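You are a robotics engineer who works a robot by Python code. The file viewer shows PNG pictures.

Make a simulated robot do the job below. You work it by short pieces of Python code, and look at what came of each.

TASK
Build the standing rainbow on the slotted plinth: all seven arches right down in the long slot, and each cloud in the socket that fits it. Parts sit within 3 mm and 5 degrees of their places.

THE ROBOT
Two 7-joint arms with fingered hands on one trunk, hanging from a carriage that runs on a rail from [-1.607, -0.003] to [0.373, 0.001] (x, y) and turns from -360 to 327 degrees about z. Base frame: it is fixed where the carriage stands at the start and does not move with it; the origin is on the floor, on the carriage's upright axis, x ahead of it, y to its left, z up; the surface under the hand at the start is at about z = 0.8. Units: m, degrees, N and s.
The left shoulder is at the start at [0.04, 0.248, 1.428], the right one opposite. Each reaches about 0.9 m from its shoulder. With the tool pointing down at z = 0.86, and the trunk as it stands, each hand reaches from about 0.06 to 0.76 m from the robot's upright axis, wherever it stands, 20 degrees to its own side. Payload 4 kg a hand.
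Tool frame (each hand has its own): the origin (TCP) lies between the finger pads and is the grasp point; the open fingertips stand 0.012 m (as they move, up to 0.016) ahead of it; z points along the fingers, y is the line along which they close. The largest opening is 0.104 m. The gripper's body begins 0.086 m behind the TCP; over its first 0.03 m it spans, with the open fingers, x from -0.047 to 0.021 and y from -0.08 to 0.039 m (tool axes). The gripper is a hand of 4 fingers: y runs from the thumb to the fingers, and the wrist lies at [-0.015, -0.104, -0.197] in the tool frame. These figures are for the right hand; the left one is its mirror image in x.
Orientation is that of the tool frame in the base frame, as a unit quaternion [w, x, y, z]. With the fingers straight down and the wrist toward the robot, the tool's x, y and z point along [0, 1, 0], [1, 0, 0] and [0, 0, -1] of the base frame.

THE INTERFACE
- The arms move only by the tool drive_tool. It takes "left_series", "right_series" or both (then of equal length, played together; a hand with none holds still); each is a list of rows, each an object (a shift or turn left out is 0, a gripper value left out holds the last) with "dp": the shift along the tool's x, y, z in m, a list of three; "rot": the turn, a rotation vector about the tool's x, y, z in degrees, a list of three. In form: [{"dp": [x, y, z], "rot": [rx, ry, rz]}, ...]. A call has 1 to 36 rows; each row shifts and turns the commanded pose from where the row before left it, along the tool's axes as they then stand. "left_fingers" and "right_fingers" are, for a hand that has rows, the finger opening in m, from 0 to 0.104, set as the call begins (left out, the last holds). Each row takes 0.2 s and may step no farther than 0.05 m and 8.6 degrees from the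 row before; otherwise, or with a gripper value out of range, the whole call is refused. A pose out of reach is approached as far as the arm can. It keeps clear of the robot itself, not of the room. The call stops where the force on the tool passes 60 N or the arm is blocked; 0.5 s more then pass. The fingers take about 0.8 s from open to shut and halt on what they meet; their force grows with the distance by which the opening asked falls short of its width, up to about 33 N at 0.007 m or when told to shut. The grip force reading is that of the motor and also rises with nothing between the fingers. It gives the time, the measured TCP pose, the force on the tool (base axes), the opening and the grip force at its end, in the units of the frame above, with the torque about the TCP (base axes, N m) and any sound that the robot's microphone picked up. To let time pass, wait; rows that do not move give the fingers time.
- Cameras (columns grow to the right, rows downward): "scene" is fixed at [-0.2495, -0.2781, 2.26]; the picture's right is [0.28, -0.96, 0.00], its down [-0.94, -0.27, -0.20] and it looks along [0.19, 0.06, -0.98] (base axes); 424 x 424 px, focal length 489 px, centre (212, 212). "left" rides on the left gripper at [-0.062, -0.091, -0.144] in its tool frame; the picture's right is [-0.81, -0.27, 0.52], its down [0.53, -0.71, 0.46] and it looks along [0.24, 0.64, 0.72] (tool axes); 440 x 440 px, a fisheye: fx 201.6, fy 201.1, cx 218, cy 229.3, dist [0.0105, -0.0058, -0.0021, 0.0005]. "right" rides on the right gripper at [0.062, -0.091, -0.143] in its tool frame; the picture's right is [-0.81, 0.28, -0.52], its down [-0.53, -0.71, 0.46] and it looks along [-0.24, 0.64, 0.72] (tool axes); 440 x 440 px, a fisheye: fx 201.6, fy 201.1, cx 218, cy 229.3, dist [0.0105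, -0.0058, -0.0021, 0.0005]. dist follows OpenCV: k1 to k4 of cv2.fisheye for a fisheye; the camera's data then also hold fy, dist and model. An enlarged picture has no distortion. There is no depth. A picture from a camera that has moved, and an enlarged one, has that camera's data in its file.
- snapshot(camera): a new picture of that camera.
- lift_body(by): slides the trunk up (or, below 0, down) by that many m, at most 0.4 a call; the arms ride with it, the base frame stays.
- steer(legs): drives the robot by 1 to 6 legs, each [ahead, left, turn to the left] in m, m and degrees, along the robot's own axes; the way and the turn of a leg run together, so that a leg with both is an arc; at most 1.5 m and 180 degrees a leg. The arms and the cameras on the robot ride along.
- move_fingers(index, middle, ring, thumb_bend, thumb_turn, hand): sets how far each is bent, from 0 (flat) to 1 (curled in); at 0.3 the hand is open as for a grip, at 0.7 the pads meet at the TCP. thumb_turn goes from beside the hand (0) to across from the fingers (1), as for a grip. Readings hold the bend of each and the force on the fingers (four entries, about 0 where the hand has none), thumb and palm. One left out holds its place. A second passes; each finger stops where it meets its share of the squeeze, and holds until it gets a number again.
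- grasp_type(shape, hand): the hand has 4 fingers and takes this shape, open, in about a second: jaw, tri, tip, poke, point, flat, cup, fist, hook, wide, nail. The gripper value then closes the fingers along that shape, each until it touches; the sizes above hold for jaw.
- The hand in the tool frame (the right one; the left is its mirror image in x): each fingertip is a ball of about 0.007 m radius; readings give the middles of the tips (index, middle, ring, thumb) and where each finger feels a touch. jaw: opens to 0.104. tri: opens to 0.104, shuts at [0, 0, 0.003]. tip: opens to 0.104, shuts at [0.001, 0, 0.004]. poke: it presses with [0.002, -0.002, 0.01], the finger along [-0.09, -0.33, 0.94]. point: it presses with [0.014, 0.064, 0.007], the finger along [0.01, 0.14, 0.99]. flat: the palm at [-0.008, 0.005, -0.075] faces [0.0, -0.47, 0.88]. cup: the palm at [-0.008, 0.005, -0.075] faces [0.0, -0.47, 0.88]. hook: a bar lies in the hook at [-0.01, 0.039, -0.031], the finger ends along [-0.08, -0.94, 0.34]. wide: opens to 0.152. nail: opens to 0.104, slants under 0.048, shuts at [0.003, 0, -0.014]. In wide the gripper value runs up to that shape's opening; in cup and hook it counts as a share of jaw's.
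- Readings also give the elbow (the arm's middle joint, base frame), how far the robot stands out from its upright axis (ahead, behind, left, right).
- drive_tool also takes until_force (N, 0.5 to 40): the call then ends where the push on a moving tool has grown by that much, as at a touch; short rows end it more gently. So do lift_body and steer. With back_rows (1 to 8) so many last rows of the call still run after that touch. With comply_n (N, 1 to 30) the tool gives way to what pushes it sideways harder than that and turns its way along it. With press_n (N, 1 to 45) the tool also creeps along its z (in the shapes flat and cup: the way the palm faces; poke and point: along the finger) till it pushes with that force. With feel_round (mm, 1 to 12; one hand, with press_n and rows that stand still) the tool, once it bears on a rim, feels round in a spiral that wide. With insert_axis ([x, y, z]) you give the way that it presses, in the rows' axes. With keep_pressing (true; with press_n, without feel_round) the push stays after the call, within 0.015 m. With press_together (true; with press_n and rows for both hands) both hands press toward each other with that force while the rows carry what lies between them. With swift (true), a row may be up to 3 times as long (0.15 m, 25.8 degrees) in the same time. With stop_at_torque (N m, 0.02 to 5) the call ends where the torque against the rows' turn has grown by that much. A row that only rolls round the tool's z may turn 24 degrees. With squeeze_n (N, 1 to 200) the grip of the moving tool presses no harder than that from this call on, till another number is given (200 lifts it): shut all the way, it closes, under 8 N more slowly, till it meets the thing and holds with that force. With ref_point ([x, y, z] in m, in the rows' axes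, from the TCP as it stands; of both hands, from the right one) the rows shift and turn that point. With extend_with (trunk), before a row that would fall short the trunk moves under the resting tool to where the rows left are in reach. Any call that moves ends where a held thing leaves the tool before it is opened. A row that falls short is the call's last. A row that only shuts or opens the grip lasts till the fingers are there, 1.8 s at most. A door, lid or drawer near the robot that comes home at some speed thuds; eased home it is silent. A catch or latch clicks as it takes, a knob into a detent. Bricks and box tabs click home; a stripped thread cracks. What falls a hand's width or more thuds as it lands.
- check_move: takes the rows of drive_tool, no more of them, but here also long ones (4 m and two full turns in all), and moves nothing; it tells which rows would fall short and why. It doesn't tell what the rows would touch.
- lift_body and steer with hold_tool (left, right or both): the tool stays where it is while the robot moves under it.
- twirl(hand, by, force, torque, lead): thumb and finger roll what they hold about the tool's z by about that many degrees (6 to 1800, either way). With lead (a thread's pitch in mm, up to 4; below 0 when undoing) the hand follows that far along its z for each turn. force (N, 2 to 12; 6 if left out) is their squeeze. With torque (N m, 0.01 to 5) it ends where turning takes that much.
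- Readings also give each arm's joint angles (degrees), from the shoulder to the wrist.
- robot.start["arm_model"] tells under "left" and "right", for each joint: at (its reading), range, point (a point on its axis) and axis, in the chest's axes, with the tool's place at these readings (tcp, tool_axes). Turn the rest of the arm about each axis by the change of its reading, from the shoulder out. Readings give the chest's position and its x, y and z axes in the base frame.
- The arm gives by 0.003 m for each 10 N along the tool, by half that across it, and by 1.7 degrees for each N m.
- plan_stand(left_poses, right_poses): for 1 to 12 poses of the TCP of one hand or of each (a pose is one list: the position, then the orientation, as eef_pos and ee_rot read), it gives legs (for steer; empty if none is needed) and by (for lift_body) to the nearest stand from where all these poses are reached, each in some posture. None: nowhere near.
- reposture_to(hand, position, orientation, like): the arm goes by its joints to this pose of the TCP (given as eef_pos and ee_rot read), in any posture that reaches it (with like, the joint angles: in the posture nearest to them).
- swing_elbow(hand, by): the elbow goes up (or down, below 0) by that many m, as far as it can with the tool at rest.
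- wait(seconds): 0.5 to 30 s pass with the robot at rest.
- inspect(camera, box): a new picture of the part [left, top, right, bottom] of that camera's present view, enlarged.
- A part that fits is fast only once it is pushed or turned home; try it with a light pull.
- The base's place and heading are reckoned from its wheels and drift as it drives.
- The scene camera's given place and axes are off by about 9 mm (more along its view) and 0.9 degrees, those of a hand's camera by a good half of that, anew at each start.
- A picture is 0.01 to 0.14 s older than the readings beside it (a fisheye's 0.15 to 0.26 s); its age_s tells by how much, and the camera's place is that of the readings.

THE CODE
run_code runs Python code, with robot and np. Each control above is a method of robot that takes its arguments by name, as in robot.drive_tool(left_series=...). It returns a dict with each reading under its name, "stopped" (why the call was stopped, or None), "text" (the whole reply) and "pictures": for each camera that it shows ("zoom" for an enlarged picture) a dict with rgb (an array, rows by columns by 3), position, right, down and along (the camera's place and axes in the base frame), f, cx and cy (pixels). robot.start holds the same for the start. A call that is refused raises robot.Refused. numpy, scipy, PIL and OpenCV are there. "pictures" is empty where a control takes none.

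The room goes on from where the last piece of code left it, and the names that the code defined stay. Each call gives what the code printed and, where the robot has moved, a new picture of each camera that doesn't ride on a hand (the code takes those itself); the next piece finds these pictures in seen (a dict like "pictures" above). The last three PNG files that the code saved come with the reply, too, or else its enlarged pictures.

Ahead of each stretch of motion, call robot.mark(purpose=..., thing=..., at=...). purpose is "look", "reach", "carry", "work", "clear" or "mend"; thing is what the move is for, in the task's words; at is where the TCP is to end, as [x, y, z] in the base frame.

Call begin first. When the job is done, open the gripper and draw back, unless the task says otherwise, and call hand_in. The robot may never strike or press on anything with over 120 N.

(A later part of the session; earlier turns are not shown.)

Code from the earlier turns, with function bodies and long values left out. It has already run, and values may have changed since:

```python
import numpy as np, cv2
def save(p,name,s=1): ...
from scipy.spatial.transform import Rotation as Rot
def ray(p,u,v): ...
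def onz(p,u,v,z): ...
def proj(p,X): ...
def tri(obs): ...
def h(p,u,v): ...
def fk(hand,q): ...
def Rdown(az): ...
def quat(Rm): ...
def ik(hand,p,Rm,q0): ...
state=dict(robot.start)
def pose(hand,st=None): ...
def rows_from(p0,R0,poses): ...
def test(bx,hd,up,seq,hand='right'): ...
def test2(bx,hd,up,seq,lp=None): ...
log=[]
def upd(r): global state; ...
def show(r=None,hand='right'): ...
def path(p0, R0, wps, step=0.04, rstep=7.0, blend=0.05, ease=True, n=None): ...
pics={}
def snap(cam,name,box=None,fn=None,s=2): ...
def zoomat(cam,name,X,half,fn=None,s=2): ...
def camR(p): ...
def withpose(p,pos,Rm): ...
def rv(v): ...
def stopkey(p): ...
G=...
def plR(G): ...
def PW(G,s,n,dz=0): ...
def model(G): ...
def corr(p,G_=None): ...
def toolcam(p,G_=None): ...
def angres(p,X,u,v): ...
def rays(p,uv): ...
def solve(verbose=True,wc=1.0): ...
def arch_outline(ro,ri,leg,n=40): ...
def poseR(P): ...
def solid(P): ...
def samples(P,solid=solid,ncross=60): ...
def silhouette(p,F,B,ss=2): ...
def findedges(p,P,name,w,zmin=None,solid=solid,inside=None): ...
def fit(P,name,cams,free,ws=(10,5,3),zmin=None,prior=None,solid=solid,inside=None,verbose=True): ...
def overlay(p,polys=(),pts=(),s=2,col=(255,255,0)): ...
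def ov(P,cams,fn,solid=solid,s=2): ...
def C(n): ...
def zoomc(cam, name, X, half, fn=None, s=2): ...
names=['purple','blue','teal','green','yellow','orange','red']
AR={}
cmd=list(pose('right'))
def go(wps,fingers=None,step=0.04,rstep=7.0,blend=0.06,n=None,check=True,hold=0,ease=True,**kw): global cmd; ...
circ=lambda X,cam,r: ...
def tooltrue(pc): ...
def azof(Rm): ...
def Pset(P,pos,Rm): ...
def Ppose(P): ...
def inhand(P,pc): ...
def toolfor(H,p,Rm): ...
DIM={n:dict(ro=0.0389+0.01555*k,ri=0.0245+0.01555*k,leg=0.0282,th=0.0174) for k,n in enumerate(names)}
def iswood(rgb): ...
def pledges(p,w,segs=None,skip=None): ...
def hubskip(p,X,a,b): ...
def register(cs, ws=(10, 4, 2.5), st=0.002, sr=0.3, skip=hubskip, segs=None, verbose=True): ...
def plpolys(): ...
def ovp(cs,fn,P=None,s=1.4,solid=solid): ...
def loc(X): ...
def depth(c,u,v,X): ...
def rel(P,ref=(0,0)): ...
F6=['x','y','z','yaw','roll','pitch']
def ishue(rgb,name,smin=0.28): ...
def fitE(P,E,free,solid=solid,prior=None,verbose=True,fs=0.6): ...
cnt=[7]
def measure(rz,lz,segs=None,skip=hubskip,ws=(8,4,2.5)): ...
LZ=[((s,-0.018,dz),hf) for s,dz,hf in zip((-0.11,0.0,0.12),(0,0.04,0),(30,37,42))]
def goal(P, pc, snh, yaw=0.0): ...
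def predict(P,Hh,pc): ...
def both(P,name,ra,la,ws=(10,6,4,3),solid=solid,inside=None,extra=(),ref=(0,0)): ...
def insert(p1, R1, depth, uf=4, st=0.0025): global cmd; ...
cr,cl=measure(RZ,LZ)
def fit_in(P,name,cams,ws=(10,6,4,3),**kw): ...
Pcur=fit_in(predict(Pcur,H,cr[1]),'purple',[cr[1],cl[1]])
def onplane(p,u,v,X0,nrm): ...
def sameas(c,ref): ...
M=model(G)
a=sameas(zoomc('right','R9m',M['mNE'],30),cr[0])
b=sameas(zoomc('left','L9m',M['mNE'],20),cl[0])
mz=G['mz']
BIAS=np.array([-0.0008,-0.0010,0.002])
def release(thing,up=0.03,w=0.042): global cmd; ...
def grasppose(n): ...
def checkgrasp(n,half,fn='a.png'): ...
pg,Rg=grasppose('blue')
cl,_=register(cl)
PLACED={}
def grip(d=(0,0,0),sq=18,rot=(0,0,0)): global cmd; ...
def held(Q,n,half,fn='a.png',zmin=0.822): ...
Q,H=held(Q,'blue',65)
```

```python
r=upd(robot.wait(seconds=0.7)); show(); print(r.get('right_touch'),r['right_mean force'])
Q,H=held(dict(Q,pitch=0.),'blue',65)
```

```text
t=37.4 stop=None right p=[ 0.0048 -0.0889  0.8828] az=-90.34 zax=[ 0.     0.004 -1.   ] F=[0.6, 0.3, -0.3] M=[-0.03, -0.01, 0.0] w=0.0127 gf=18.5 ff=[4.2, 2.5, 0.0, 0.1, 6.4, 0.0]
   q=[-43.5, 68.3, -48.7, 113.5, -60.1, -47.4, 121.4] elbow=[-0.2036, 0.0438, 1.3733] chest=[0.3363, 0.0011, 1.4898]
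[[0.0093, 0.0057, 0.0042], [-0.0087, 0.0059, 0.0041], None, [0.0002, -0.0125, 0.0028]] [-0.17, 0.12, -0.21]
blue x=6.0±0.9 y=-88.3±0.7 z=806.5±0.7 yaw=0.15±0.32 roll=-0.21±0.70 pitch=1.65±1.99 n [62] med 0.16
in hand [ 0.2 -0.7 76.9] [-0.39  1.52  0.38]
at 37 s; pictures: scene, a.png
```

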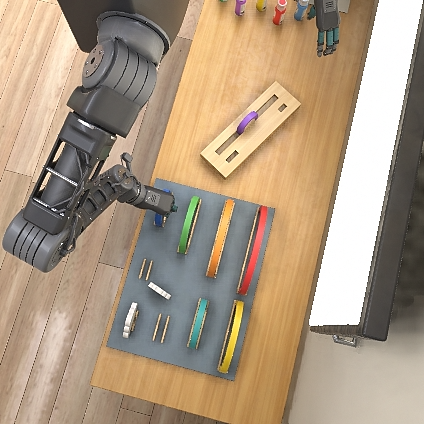

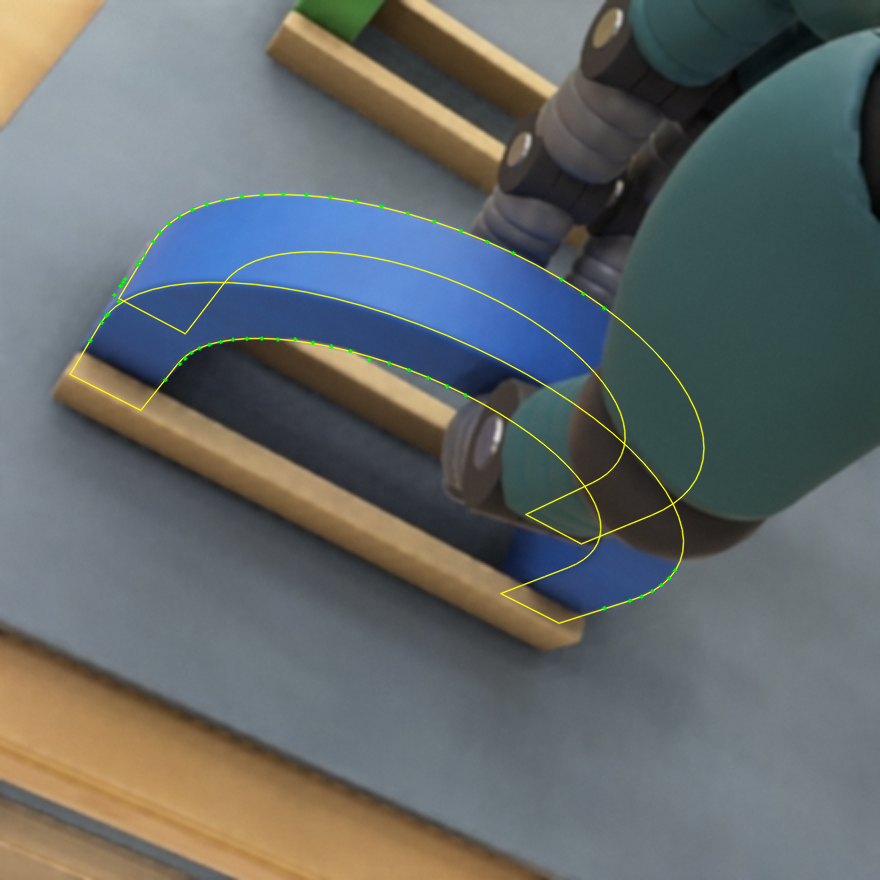

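```python
def carry(n,Hh,mid,hh,first=0.07,over=0.06,pre=0):
    global cmd
    ph,Rh=toolfor(Hh,PW(G,0,0,hh),plR(G)); ph=ph-BIAS
    robot.mark(purpose='carry',thing=n+' arch',at=[float(v) for v in ph-[0,0,hh+0.012]])
    if pre: upd(robot.wait(seconds=0.5)); print(state['right_finger forces'])
    return go([(cmd[0]+[0,0,first],cmd[1])]+mid+[(ph+[0,0,over],Rh),(ph,Rh)],step=0.04,blend=0.04,hold=2)
def Hfix(Q,c_pt=None):
    return Q
Q=fit(dict(Q,pitch=0.),'blue',[C(f'R{cnt[0]}h')],['x','y','z','yaw','roll'],ws=(3,3),zmin=0.822,prior=dict(z=0.002)); H=inhand(Q,C(f'R{cnt[0]}h')); print(H[0])
r=carry('blue',H,[],0.033,first=0.085,over=0.055,pre=1)
def zooms(n,hh):
    ro=DIM[n]['ro']; rm=ro-0.007; top=hh+0.0275+ro
    rz=[((-0.13,-0.018,0),45),((0.135,-0.018,0),45),((0,0,hh+0.45*(top-hh)),int(min(150,25+ro*750))),((rm,0,hh+0.015),45),((-rm,0,hh+0.015),40)]
    lz=[((-0.11,-0.018,0),30),((0.12,-0.018,0),42),((0,0,hh+0.45*(top-hh)),int(20+ro*420)),((rm,0,hh+0.015),37)]
    return rz,lz
cr,cl=measure(*zooms('blue',0.033))
Pcur=both(predict(Q,H,cr[2]),'blue',cr[2:],cl[2:],ws=(16,10,6,4,3))
Pk=fit(Pcur,'blue',cr[2:]+cl[2:],F6+['ro','ri','leg','th'],ws=(3,3)); rel(Pk)
ovp([cr[2],cl[2]],'a.png',Pcur,2)
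```

```text
blue x=6.7±0.3 y=-88.4±0.7 z=806.5±0.7 yaw=0.12±0.31 roll=-0.22±0.74 n [54] med 0.19
[ 0.001  -0.0007  0.077 ]
[10.2, 7.7, 0.0, 0.0, 18.0, 0.0]
t=41.4 stop=None right p=[ 0.3248 -0.2676  0.9417] az=-120.27 zax=[ 0.0094  0.012  -0.9999] F=[0.0, -0.2, 0.1] M=[0.01, -0.02, 0.03] w=0.0095 gf=17.9 ff=[11.2, 7.0, 0.1, 0.1, 18.2, 0.1]
   q=[-15.8, 6.4, -54.2, 104.6, -45.2, -86.5, 85.0] elbow=[0.0778, 0.0309, 1.1696] chest=[0.3366, -0.0, 1.487]
   rows 17 read-cmd mm [-2.4 -0.4  2.1] tips [[0.0096, 0.0102, 0.0044], [-0.009, 0.0118, 0.0041], [-0.0259, -0.0037, -0.0652], [0.0001, -0.0157, 0.0026]]
    ['right_touch: [[0.0092, 0.0059, 0.0039], [-0.0093, 0.0066, 0.0042], -, [0.0002, -0.01, 0.0034]]']
reg right [-0.5 -0.4 -0.1] [-0.08 -0.11  0.1 ] n 729 med 0.08
reg left [-1.  -1.4  0.9] [-0.09 -0.01  0.01] n 753 med 0.15
R  s,n,h=[-2.46  1.99 25.34] yaw,roll,pitch=[0.9  2.97 0.7 ] feet -:[-2.45  1.22 25.91] +:[-2.47  2.77 24.76]
L  s,n,h=[-3.1   2.01 25.72] yaw,roll,pitch=[0.63 2.78 1.96] feet -:[-3.06  1.41 27.33] +:[-3.13  2.6  24.11]
 n [83, 50, 24, 81, 72] med 0.3 p90 0.94
blue x=326.5±0.1 y=-264.4±0.1 z=857.2±0.3 yaw=-29.18±0.10 roll=2.89±0.14 pitch=1.10±0.35 n [85, 57, 25, 83, 73] med 0.3
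J  s,n,h=[-2.54  2.09 25.6 ] yaw,roll,pitch=[0.76 2.89 1.1 ] feet -:[-2.52  1.42 26.51] +:[-2.55  2.76 24.69]
blue x=326.5±0.2 y=-264.2±0.2 z=857.5±0.4 yaw=-29.29±0.14 roll=3.22±0.29 pitch=1.32±0.38 ro=54.5±0.2 ri=39.8±0.3 leg=26.9±0.7 th=16.9±0.2 n [88, 57, 25, 82, 74] med 0.23
  s,n,h=[-2.64  2.29 25.83] yaw,roll,pitch=[0.65 3.22 1.32] feet -:[-2.63  1.69 26.91] +:[-2.66  2.89 24.75]
at 41 s; pictures: scene, a.png
```

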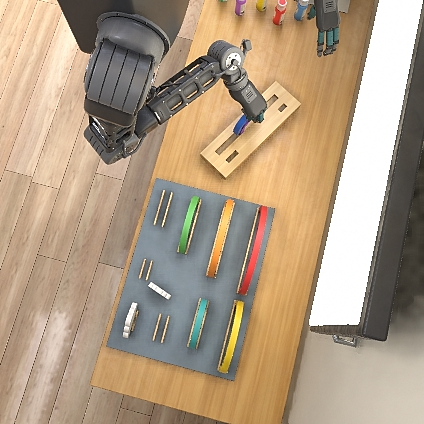

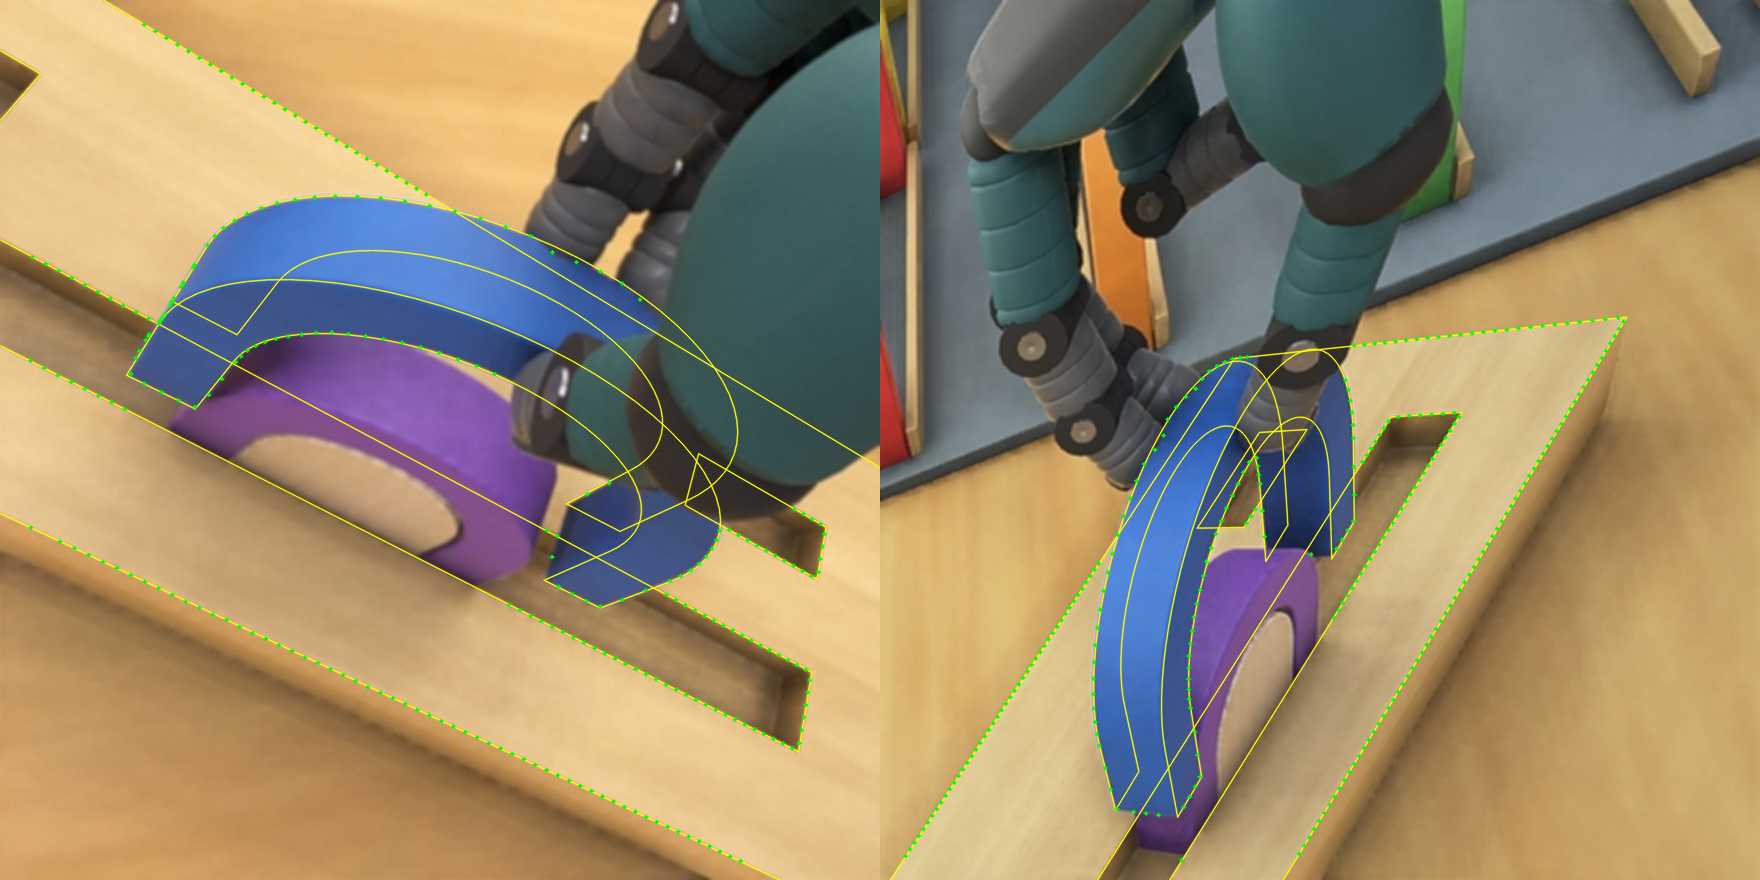

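```python
H=inhand(Pcur,cr[2]); print(H[0])
pa,R1=goal(Pcur,cr[2],(0,0,0.024)); p1,R1=goal(Pcur,cr[2],(0,0,0.004))
go([(pa,R1),(p1,R1)],step=0.008,rstep=2.5,blend=0.004,hold=2)
cr,cl=measure(*zooms('blue',0.004))
Pcur=both(predict(Pcur,H,cr[2]),'blue',cr[2:],cl[2:],ws=(10,6,4,3)); print(inhand(Pcur,cr[2])[0])
ovp([cr[2],cl[2]],'a.png',Pcur,2)
```

```text
[-0.0007 -0.0033  0.0839]
t=43.1 stop=None right p=[ 0.3287 -0.2665  0.9186] az=-121.12 zax=[-0.0069 -0.0396 -0.9992] F=[-0.3, 0.0, 0.3] M=[-0.01, -0.01, -0.01] w=0.0095 gf=18.2 ff=[11.1, 7.1, 0.0, 0.0, 18.2, 0.0]
   q=[-15.1, 6.2, -55.8, 99.1, -48.5, -84.2, 91.4] elbow=[0.0791, 0.0305, 1.1673] chest=[0.3363, -0.0001, 1.4879]
   rows 8 read-cmd mm [-0.3 -0.7  0.5] tips [[0.0096, 0.0102, 0.0044], [-0.009, 0.0118, 0.0041], [-0.0259, -0.0037, -0.0652], [-0.0006, -0.0152, 0.0032]]
    ['right_touch: [[0.0074, 0.006, 0.0042], [-0.0093, 0.0072, 0.0038], -, [-0.0003, -0.011, 0.0034]]']
reg right [-1.4  0.3 -0.4] [-0.02 -0.02  0.04] n 702 med 0.08
reg left [-1.3 -1.8  1.1] [-0.09 -0.02  0.  ] n 817 med 0.1
R  s,n,h=[-0.8   0.06  2.47] yaw,roll,pitch=[ 1.03 -0.18  0.17] feet -:[-0.79 -0.79  2.61] +:[-0.81  0.9   2.33]
L  s,n,h=[-1.31 -0.18  2.77] yaw,roll,pitch=[ 0.82 -0.31  1.29] feet -:[-1.29 -0.84  3.83] +:[-1.33  0.49  1.7 ]
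 n [74, 48, 21, 72, 59] med 0.28 p90 1.01
blue x=326.8±0.2 y=-267.2±0.2 z=833.8±0.3 yaw=-29.05±0.12 roll=-0.15±0.20 pitch=0.22±0.54 n [77, 49, 22, 72, 59] med 0.3
J  s,n,h=[-0.93 -0.13  2.14] yaw,roll,pitch=[ 0.88 -0.15  0.22] feet -:[-0.93 -0.86  2.32] +:[-0.94  0.6   1.96]
[-0.0008 -0.0032  0.0844]
at 43 s; pictures: scene, a.png
```

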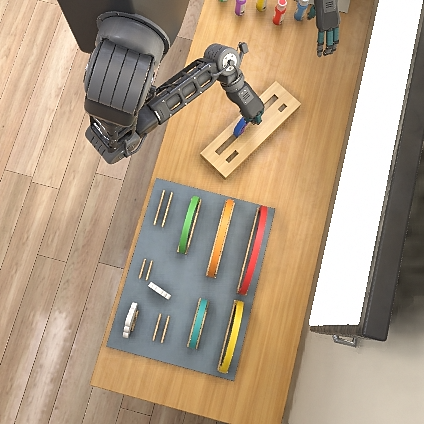

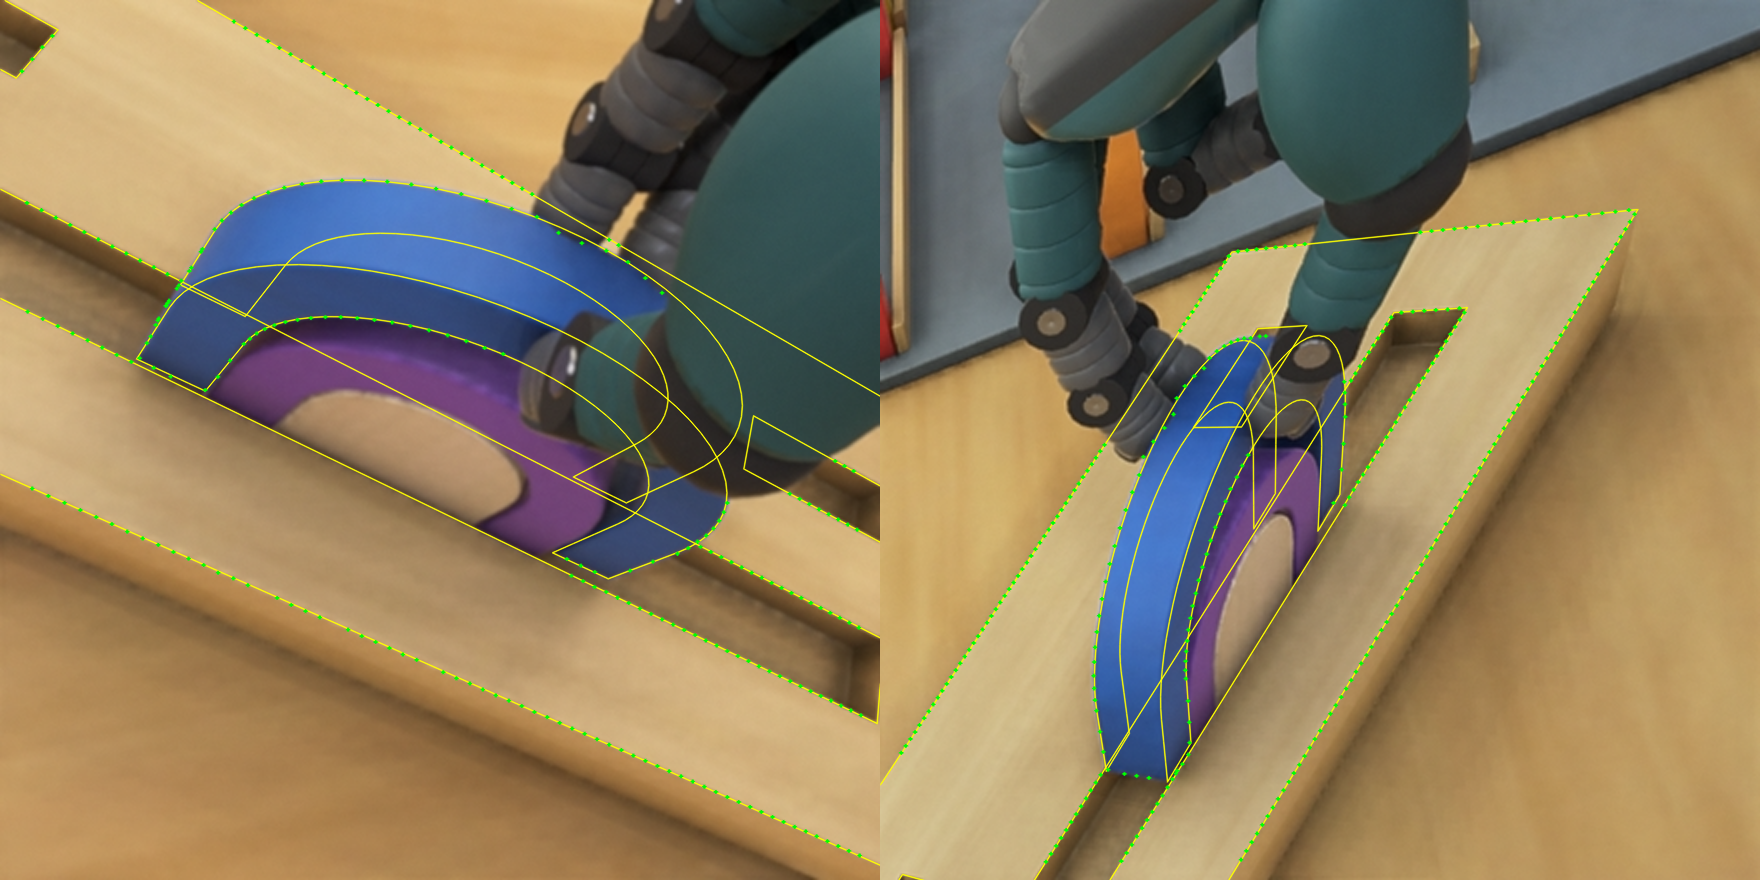

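```python
H=inhand(Pcur,cr[2])
p1,R1=goal(Pcur,cr[2],(0,0,0.0025))
def insert(p1,R1,depth,uf=4,st=0.0025,settle=1):
    global cmd
    n=int(np.ceil(depth/st)); ps=[(p1,R1)]*(1+settle)+[(p1-[0,0,depth*(i+1)/n],R1) for i in range(n)]
    rows=rows_from(cmd[0],cmd[1],ps); z0=pose('right')[0][2]
    r=upd(robot.drive_tool(right_series=rows,until_force=uf)); show()
    cmd=list(pose('right')) if r['stopped'] else [ps[-1][0],ps[-1][1]]
    print('   went down',round((z0-pose('right')[0][2])*1000,1),'rows',len(rows),r.get('right_touch'),[l for l in r['text'].split('\n') if any(w in l for w in('sound','heard','short'))]); return r
r=insert(p1,R1,0.0025+0.0125+0.003)
cr,cl=measure(*zooms('blue',-0.012))
Pcur=fit_in(predict(Pcur,H,cr[2]),'blue',cr[2:]+cl[2:]); print(inhand(Pcur,cr[2])[0])
ovp([cr[2],cl[2]],'a.png',Pcur,2)
```

```text
t=45.8 stop=stopped in row 10 (right hand): the force on the tool changed by as much as was asked; the commanded pose now lies on the row's line, as far along as the tool got right p=[ 0.3276 -0.2681  0.9045] az=-121.84 zax=[-0.0071 -0.0396 -0.9992] F=[-0.4, 0.5, 1.1] M=[0.03, 0.0, 0.0] w=0.0095 gf=17.9 ff=[11.3, 7.0, 0.0, 0.1, 18.8, 0.0]
   q=[-14.7, 5.4, -55.4, 96.0, -48.6, -82.7, 93.1] elbow=[0.0829, 0.0269, 1.1678] chest=[0.3362, -0.0, 1.4879]
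   went down 14.1 rows 10 [[0.0076, 0.0065, 0.0036], [-0.0088, 0.0061, 0.0044], None, [-0.0021, -0.0116, 0.0028]] []
reg right [ 0.  -0.5 -1. ] [-0.09 -0.09  0.05] n 642 med 0.09
reg left [-1.1 -1.6  0.9] [-0.06 -0.04  0.  ] n 824 med 0.11
blue x=328.5±1.3 y=-268.0±0.7 z=819.9±0.4 yaw=-29.42±0.18 roll=0.15±0.38 pitch=0.74±2.97 n [53, 33, 16, 58, 49] med 0.19
  s,n,h=[  0.96   0.04 -11.7 ] yaw,roll,pitch=[0.51 0.15 0.74] feet -:[  0.97  -0.38 -11.09] +:[  0.96   0.47 -12.31]
[-0.0005 -0.0038  0.0838]
at 46 s; pictures: scene, a.png
```

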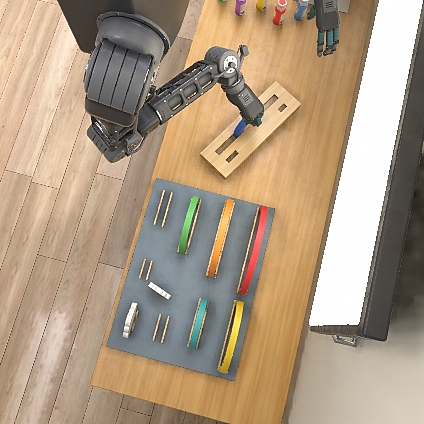

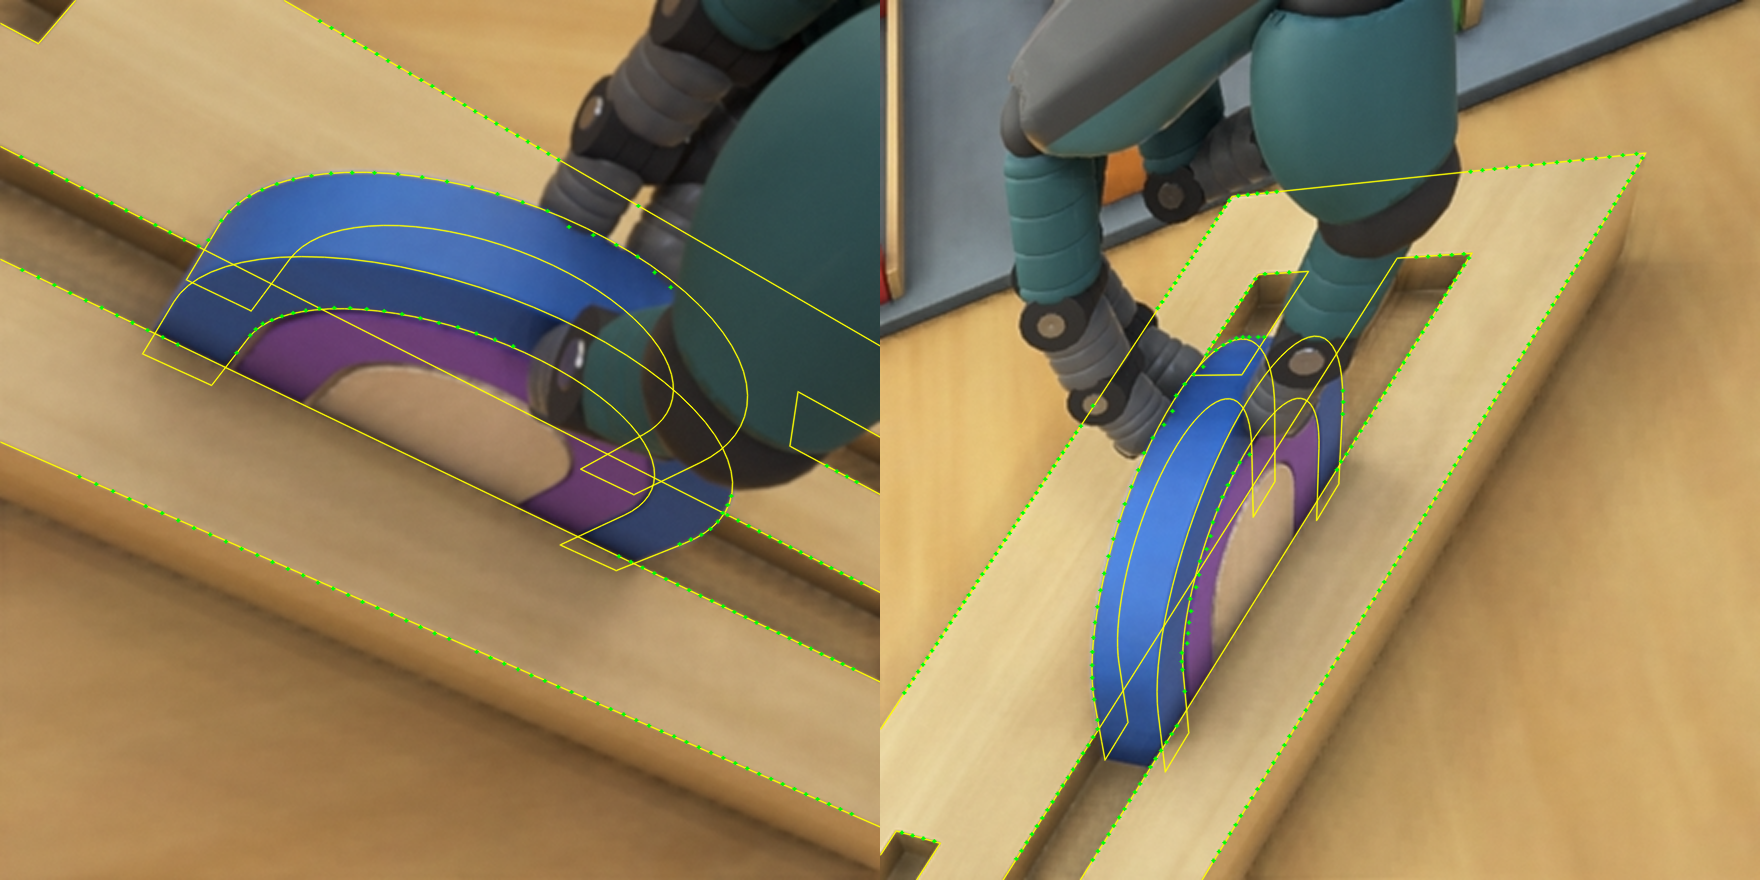

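```python
hs=[k for k in pics if k.endswith('h') and k[1].isdigit() and k not in('R3th',)]; print(hs)
c=C(hs[-1]); Qx=predict(Pcur,H,c); print(Qx['z'],Qx['y'],np.degrees(Qx['roll']))
Qy=fit(Qx,'blue',[c],F6,ws=(12,8,4,3),zmin=0.81); print(inhand(Qy,c)[0])
ov(Qx,[c],'a.png')
for l in log[-9:]: print(l['time_s'],l['right_eef_pos'],l['right_force'],l['right_gripper_width'],l['right_finger forces'],l['right_bend'])
save(pics['R3e']['rgb'][200:330,130:260],'b.png',6)
```

```text
['R13h', 'R14h']
0.7990446013213071 -0.08581480013030889 2.3232930965633973
blue x=6.2±0.6 y=-88.4±0.7 z=806.6±0.8 yaw=0.16±0.32 roll=-0.27±0.71 pitch=1.01±1.45 n [62] med 0.17
[ 0.0005 -0.0007  0.0769]
29.9 [0.3296, -0.266, 0.8765] [0.6, 1.3, 0.4] 0.011 [8.0, 6.3, 0.1, 0.0, 15.6, 0.1] [0.67, 0.67, 1.0, 0.65, 1.0]
32.2 [0.3289, -0.2661, 0.9065] [0.3, -0.4, 0.1] 0.0409 [0.0, 0.0, 0.0, 0.0, 0.0, 0.0] [0.54, 0.54, 0.95, 0.54, 1.0]
35.7 [0.0043, -0.0857, 0.8844] [-0.3, -0.7, 0.3] 0.0409 [0.0, 0.0, 0.1, 0.0, 0.0, 0.1] [0.54, 0.54, 0.95, 0.54, 1.0]
36.6 [0.0048, -0.0891, 0.8829] [0.5, 0.3, -0.6] 0.0218 [0.0, 0.0, 0.1, 0.0, 0.1, 0.1] [0.63, 0.6, 0.95, 0.61, 1.0]
37.4 [0.0048, -0.0889, 0.8828] [0.6, 0.3, -0.3] 0.0127 [4.2, 2.5, 0.0, 0.1, 6.4, 0.0] [0.66, 0.66, 0.95, 0.63, 1.0]
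37.9 [0.0047, -0.0889, 0.8829] [-0.9, 0.3, -0.4] 0.0095 [10.2, 7.7, 0.0, 0.0, 18.0, 0.0] [0.66, 0.67, 0.99, 0.64, 1.0]
41.4 [0.3248, -0.2676, 0.9417] [0.0, -0.2, 0.1] 0.0095 [11.2, 7.0, 0.1, 0.1, 18.2, 0.1] [0.67, 0.67, 1.0, 0.64, 1.0]
43.1 [0.3287, -0.2665, 0.9186] [-0.3, 0.0, 0.3] 0.0095 [11.1, 7.1, 0.0, 0.0, 18.2, 0.0] [0.67, 0.67, 1.0, 0.64, 1.0]
45.8 [0.3276, -0.2681, 0.9045] [-0.4, 0.5, 1.1] 0.0095 [11.3, 7.0, 0.0, 0.1, 18.8, 0.0] [0.67, 0.67, 1.0, 0.64, 1.0]
at 46 s; pictures: a.png, b.png
```

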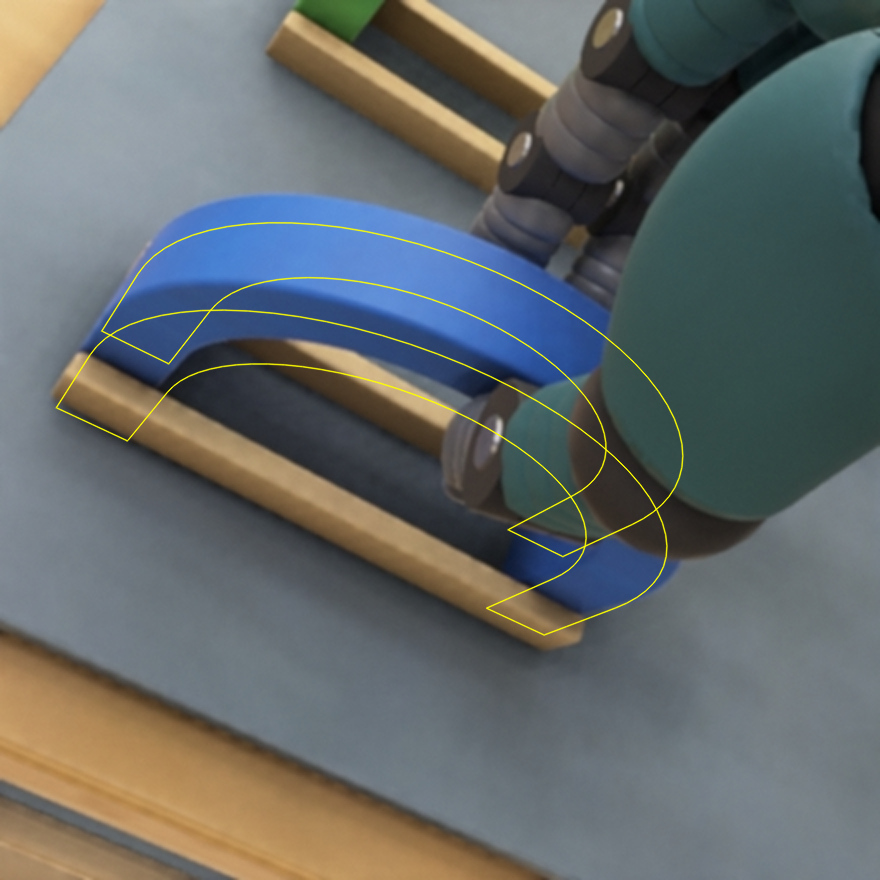

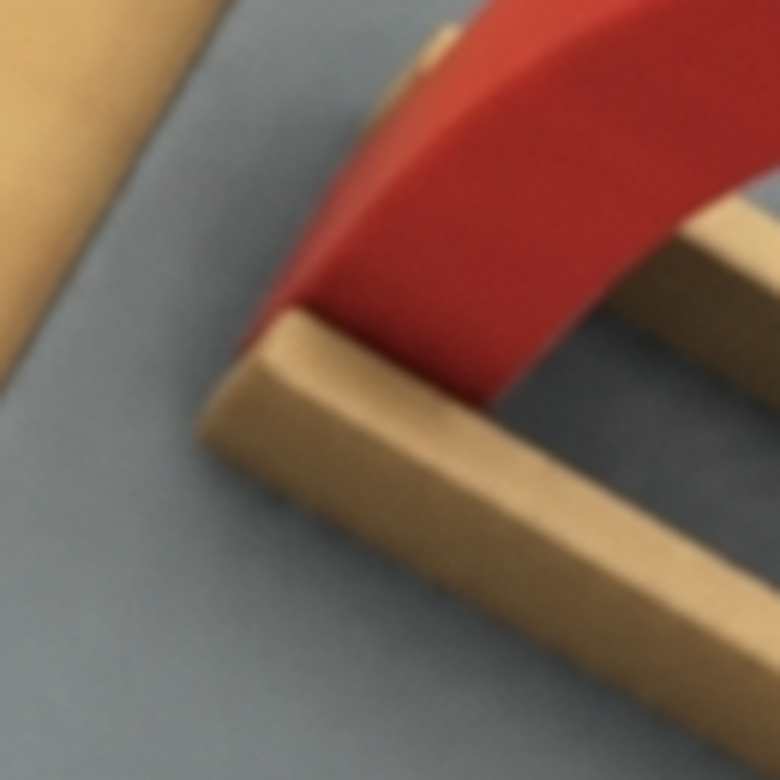

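```python
BIAS=np.array([-0.001,-0.0003,0.001])
PLACED['blue']=Pcur
release('blue arch')
pg,Rg=grasppose('teal')
robot.mark(purpose='reach',thing='teal arch',at=[float(v) for v in pg])
go([((0.27,-0.275,1.0),Rdown(-116)),((-0.1,-0.28,1.01),Rdown(-96)),(pg+[0.005,0,0.085],Rg),(pg,Rg)],hold=2)
Q,c=checkgrasp('teal',78)
def placedcheck(n,fn='b.png'):
    cnt[0]+=1
    cl=[zoomc('left',f'L{cnt[0]}z{i}',PW(G,*X),hf) for i,(X,hf) in enumerate(zooms(n,-0.012)[1])]; cl,_=register(cl)
    Q=fit(dict(PLACED[n],pitch=0.,z=G['pz']-0.0118),n,cl[2:],['x','y','yaw','roll'],ws=(6,4,3),zmin=G['pz']+0.004); rel(Q); PLACED[n]=Q; ovp([cl[2]],fn,Q,2)
placedcheck('blue')
```

```text
t=48.0 stop=None right p=[ 0.3282 -0.2662  0.9334] az=-121.70 zax=[-0.0071 -0.0396 -0.9992] F=[0.4, -0.6, -0.1] M=[-0.01, 0.0, 0.0] w=0.0434 gf=0.1 ff=[0.0, 0.0, 0.1, 0.0, 0.1, 0.0]
   q=[-15.9, 5.8, -55.5, 101.5, -49.0, -85.8, 89.7] elbow=[0.0806, 0.0333, 1.1686] chest=[0.3362, -0.0001, 1.4879]
[]
t=53.8 stop=None right p=[-0.2939 -0.2749  0.8943] az=-90.23 zax=[ 0.006 -0.004 -1.   ] F=[0.1, 0.6, -0.5] M=[0.0, 0.0, 0.0] w=0.0434 gf=0.0 ff=[0.0, 0.0, 0.0, 0.0, 0.0, 0.1]
   q=[-36.8, 44.4, 18.7, 74.4, 94.8, -29.6, -55.9] elbow=[-0.1444, 0.0741, 1.2893] chest=[0.3362, -0.0001, 1.4878]
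   rows 23 read-cmd mm [ 0.6  2.7 -4.5] tips [[0.0083, 0.0278, 0.0038], [-0.0099, 0.028, 0.004], [-0.0249, -0.0065, -0.055], [-0.0001, -0.0298, 0.0019]]
teal x=-293.4±0.4 y=-278.8±1.0 z=805.4±1.5 yaw=-0.21±0.62 n [59] med 0.15
crown in tool mm [ 0.8  4.2 -3.1] tool az -90.24 true-cmd [ 0.3  3.  -6.2]
reg left [-1.1 -1.7  1.1] [-0.07 -0.05  0.01] n 958 med 0.1
blue x=328.3±0.5 y=-268.1±0.2 yaw=-29.49±0.16 roll=-0.01±0.33 n [74, 54] med 0.18
  s,n,h=[  0.85  -0.15 -11.8 ] yaw,roll,pitch=[ 0.44 -0.01  0.  ] feet -:[  0.85  -0.52 -11.8 ] +:[  0.84   0.22 -11.8 ]
at 54 s; pictures: scene, a.png, b.png
```

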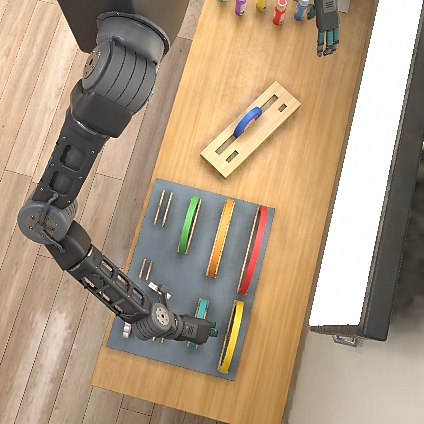

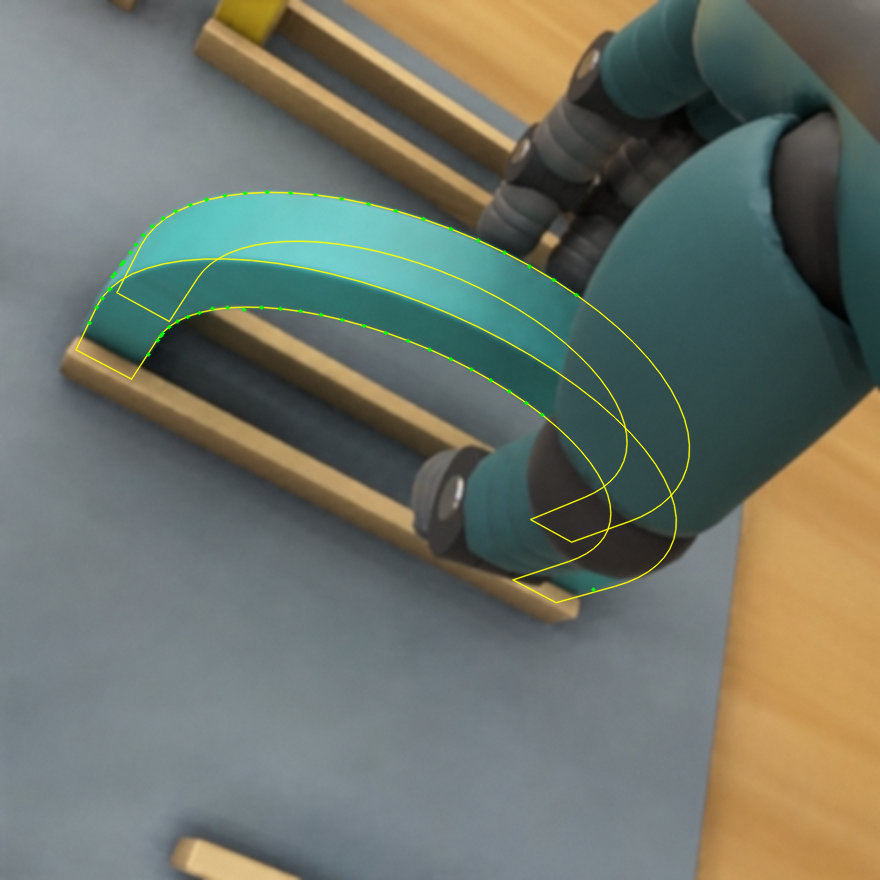

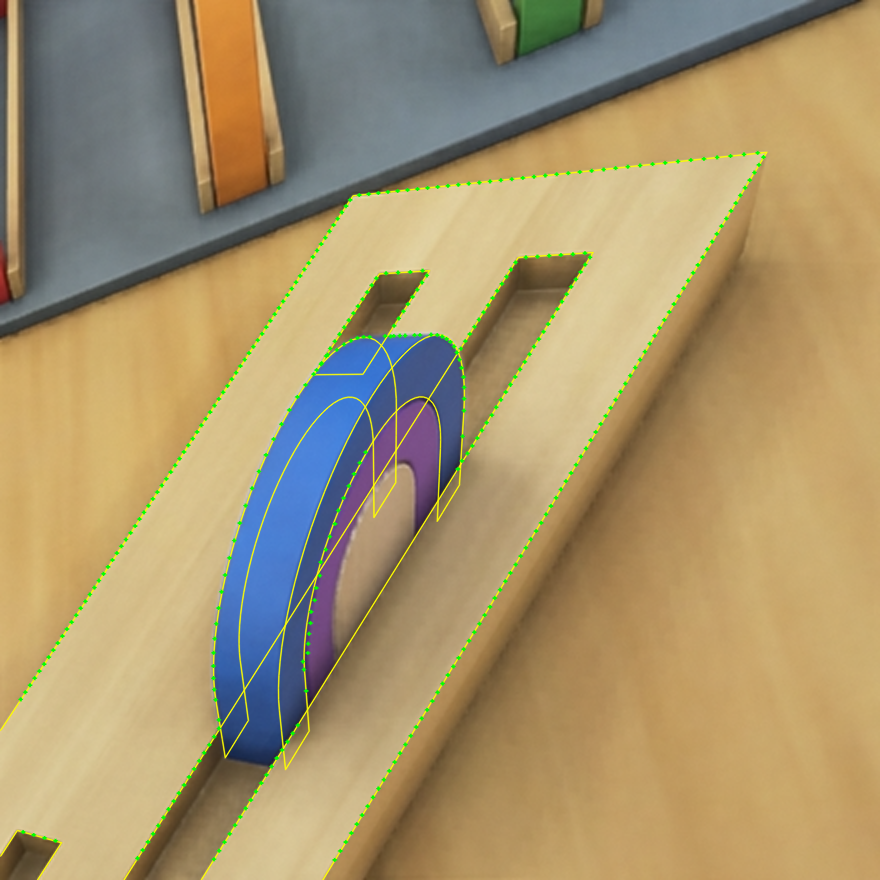

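```python
def nudge(d,rot=(0,0,0),rows=2,hold=1):
    global cmd
    d=np.array(d,float); rot=np.array(rot,float)
    r=upd(robot.drive_tool(right_series=[dict(dp=(d/rows).tolist(),rot=(rot/rows).tolist())]*rows+[dict(dp=[0,0,0])]*hold)); cmd=[cmd[0]+cmd[1]@d,cmd[1]@rv(np.radians(rot))]; show()
def shut(sq=20):
    r=upd(robot.drive_tool(right_series=[dict(dp=[0,0,0])],right_fingers=0.0,squeeze_n=sq)); show(); print('   ',r.get('right_touch'),r.get('right_mean force')); return r
nudge((0.0008,0.0050,-0.0052))
Q,c=checkgrasp('teal',78)
pt,Rt=tooltrue(c); e=Rt.T@(np.array([Q['x'],Q['y'],Q['z']+Q['leg']+(Q['ro']+Q['ri'])/2])-pt)
if abs(e[1]+0.001)<0.0016 and -0.0005<e[2]<0.0045:
    shut(); Q,H=held(Q,'teal',78)
```

```text
t=54.5 stop=None right p=[-0.2927 -0.2795  0.8991] az=-90.34 zax=[ 0.004 -0.004 -1.   ] F=[0.0, -0.5, -0.6] M=[0.01, -0.02, 0.03] w=0.0434 gf=0.0 ff=[0.1, 0.1, 0.0, 0.0, 0.1, 0.1]
   q=[-37.2, 45.2, 18.5, 75.4, 93.8, -29.3, -53.9] elbow=[-0.1489, 0.0715, 1.2969] chest=[0.3362, -0.0001, 1.4878]
teal x=-292.0±0.4 y=-281.7±0.6 z=808.3±1.0 yaw=0.01±0.37 n [62] med 0.18
crown in tool mm [0.4 1.5 1.1] tool az -90.29 true-cmd [ 1.3  2.3 -4.3]
at 55 s; pictures: scene, a.png
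```

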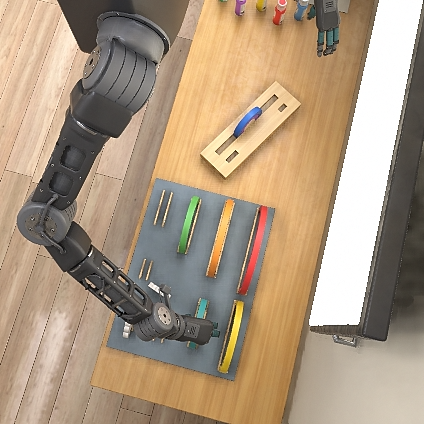

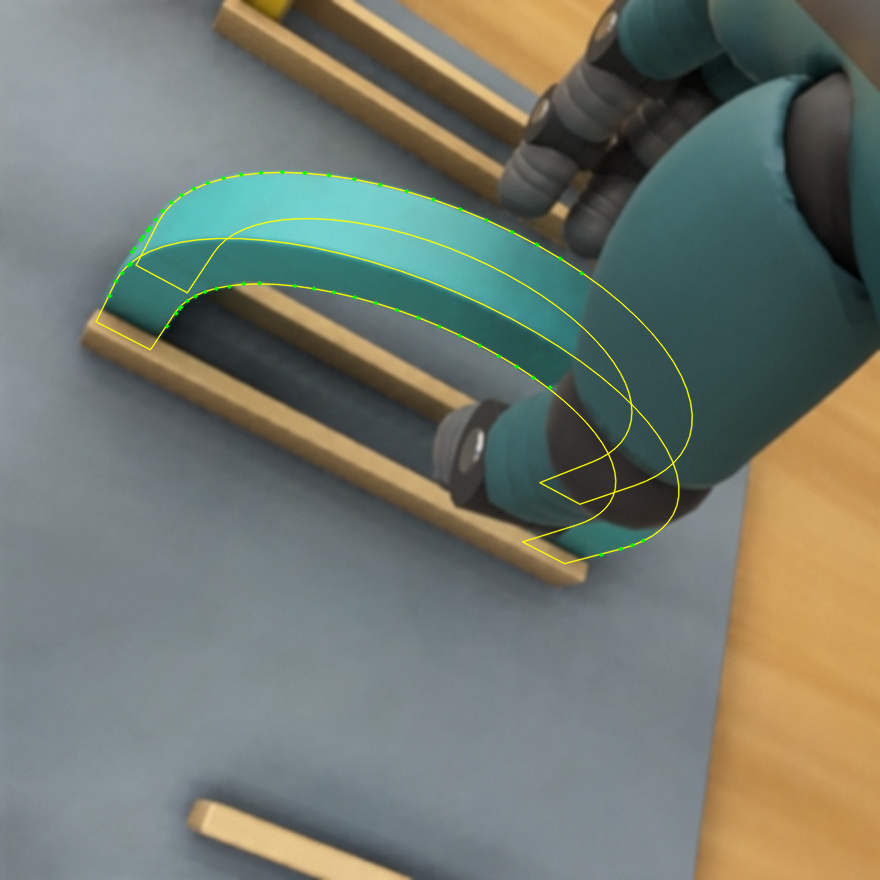

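```python
shut(20); Q,H=held(dict(Q),'teal',78)
def unrack(n,up=0.02):
    global cmd
    robot.mark(purpose='carry',thing=n,at=[float(v) for v in PW(G,0,0,0.015+(DIM[n.split()[0]]['ro']-0.004 if 'arch' in n else 0.02))])
    k=int(np.ceil(up/0.004)); ps=[(cmd[0]+[0,0,up*(i+1)/k],cmd[1]) for i in range(k)]
    r=upd(robot.drive_tool(right_series=rows_from(cmd[0],cmd[1],ps),until_force=5)); show(); print('   ',r.get('right_touch'))
    cmd=list(pose('right')) if r['stopped'] else [ps[-1][0],ps[-1][1]]; return r
if min(state['right_finger forces'][:2])>3:
    r=unrack('teal arch')
    Q,H=held(dict(Q,z=Q['z']+0.019),'teal',78,'b.png',zmin=None)
```

```text
t=56.8 stop=None right p=[-0.2926 -0.2792  0.8988] az=-90.34 zax=[ 0.004 -0.004 -1.   ] F=[0.1, 0.3, -0.7] M=[0.02, -0.02, 0.01] w=0.0123 gf=20.2 ff=[9.4, 9.4, 0.0, 0.0, 18.9, 0.0]
   q=[-37.2, 45.2, 18.5, 75.3, 93.9, -29.4, -54.0] elbow=[-0.1489, 0.0715, 1.2969] chest=[0.3363, -0.0, 1.4878]
    [[0.0086, 0.0081, 0.0041], [-0.0092, 0.0085, 0.0043], None, [-0.0005, -0.0094, 0.0029]] [-0.16, 0.03, 0.19]
teal x=-292.7±2.4 y=-278.4±0.9 z=807.4±0.7 yaw=-0.34±0.36 roll=2.02±0.71 pitch=3.28±4.91 n [64] med 0.19
in hand [-1.1 -1.9 92. ] [2.21 3.63 0.01]
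t=58.3 stop=None right p=[-0.2926 -0.2798  0.9199] az=-90.34 zax=[ 0.004 -0.004 -1.   ] F=[-0.7, 0.0, 0.0] M=[-0.04, 0.04, 0.02] w=0.0123 gf=19.6 ff=[9.1, 9.2, 0.0, 0.0, 18.6, 0.1]
   q=[-41.3, 46.8, 21.1, 79.6, 92.6, -29.3, -49.7] elbow=[-0.1545, 0.08, 1.3093] chest=[0.3363, -0.0001, 1.4878]
    [[0.0083, 0.0087, 0.0038], [-0.0083, 0.0084, 0.0024], None, [0.001, -0.0093, 0.0035]]
teal x=-295.1±0.3 y=-279.4±0.4 z=826.4±0.6 yaw=-1.17±0.27 roll=1.52±0.39 pitch=1.50±0.66 n [87] med 0.17
in hand [-1.7 -0.9 92.9] [ 1.72  1.76 -0.82]
at 58 s; pictures: scene, a.png, b.png
```

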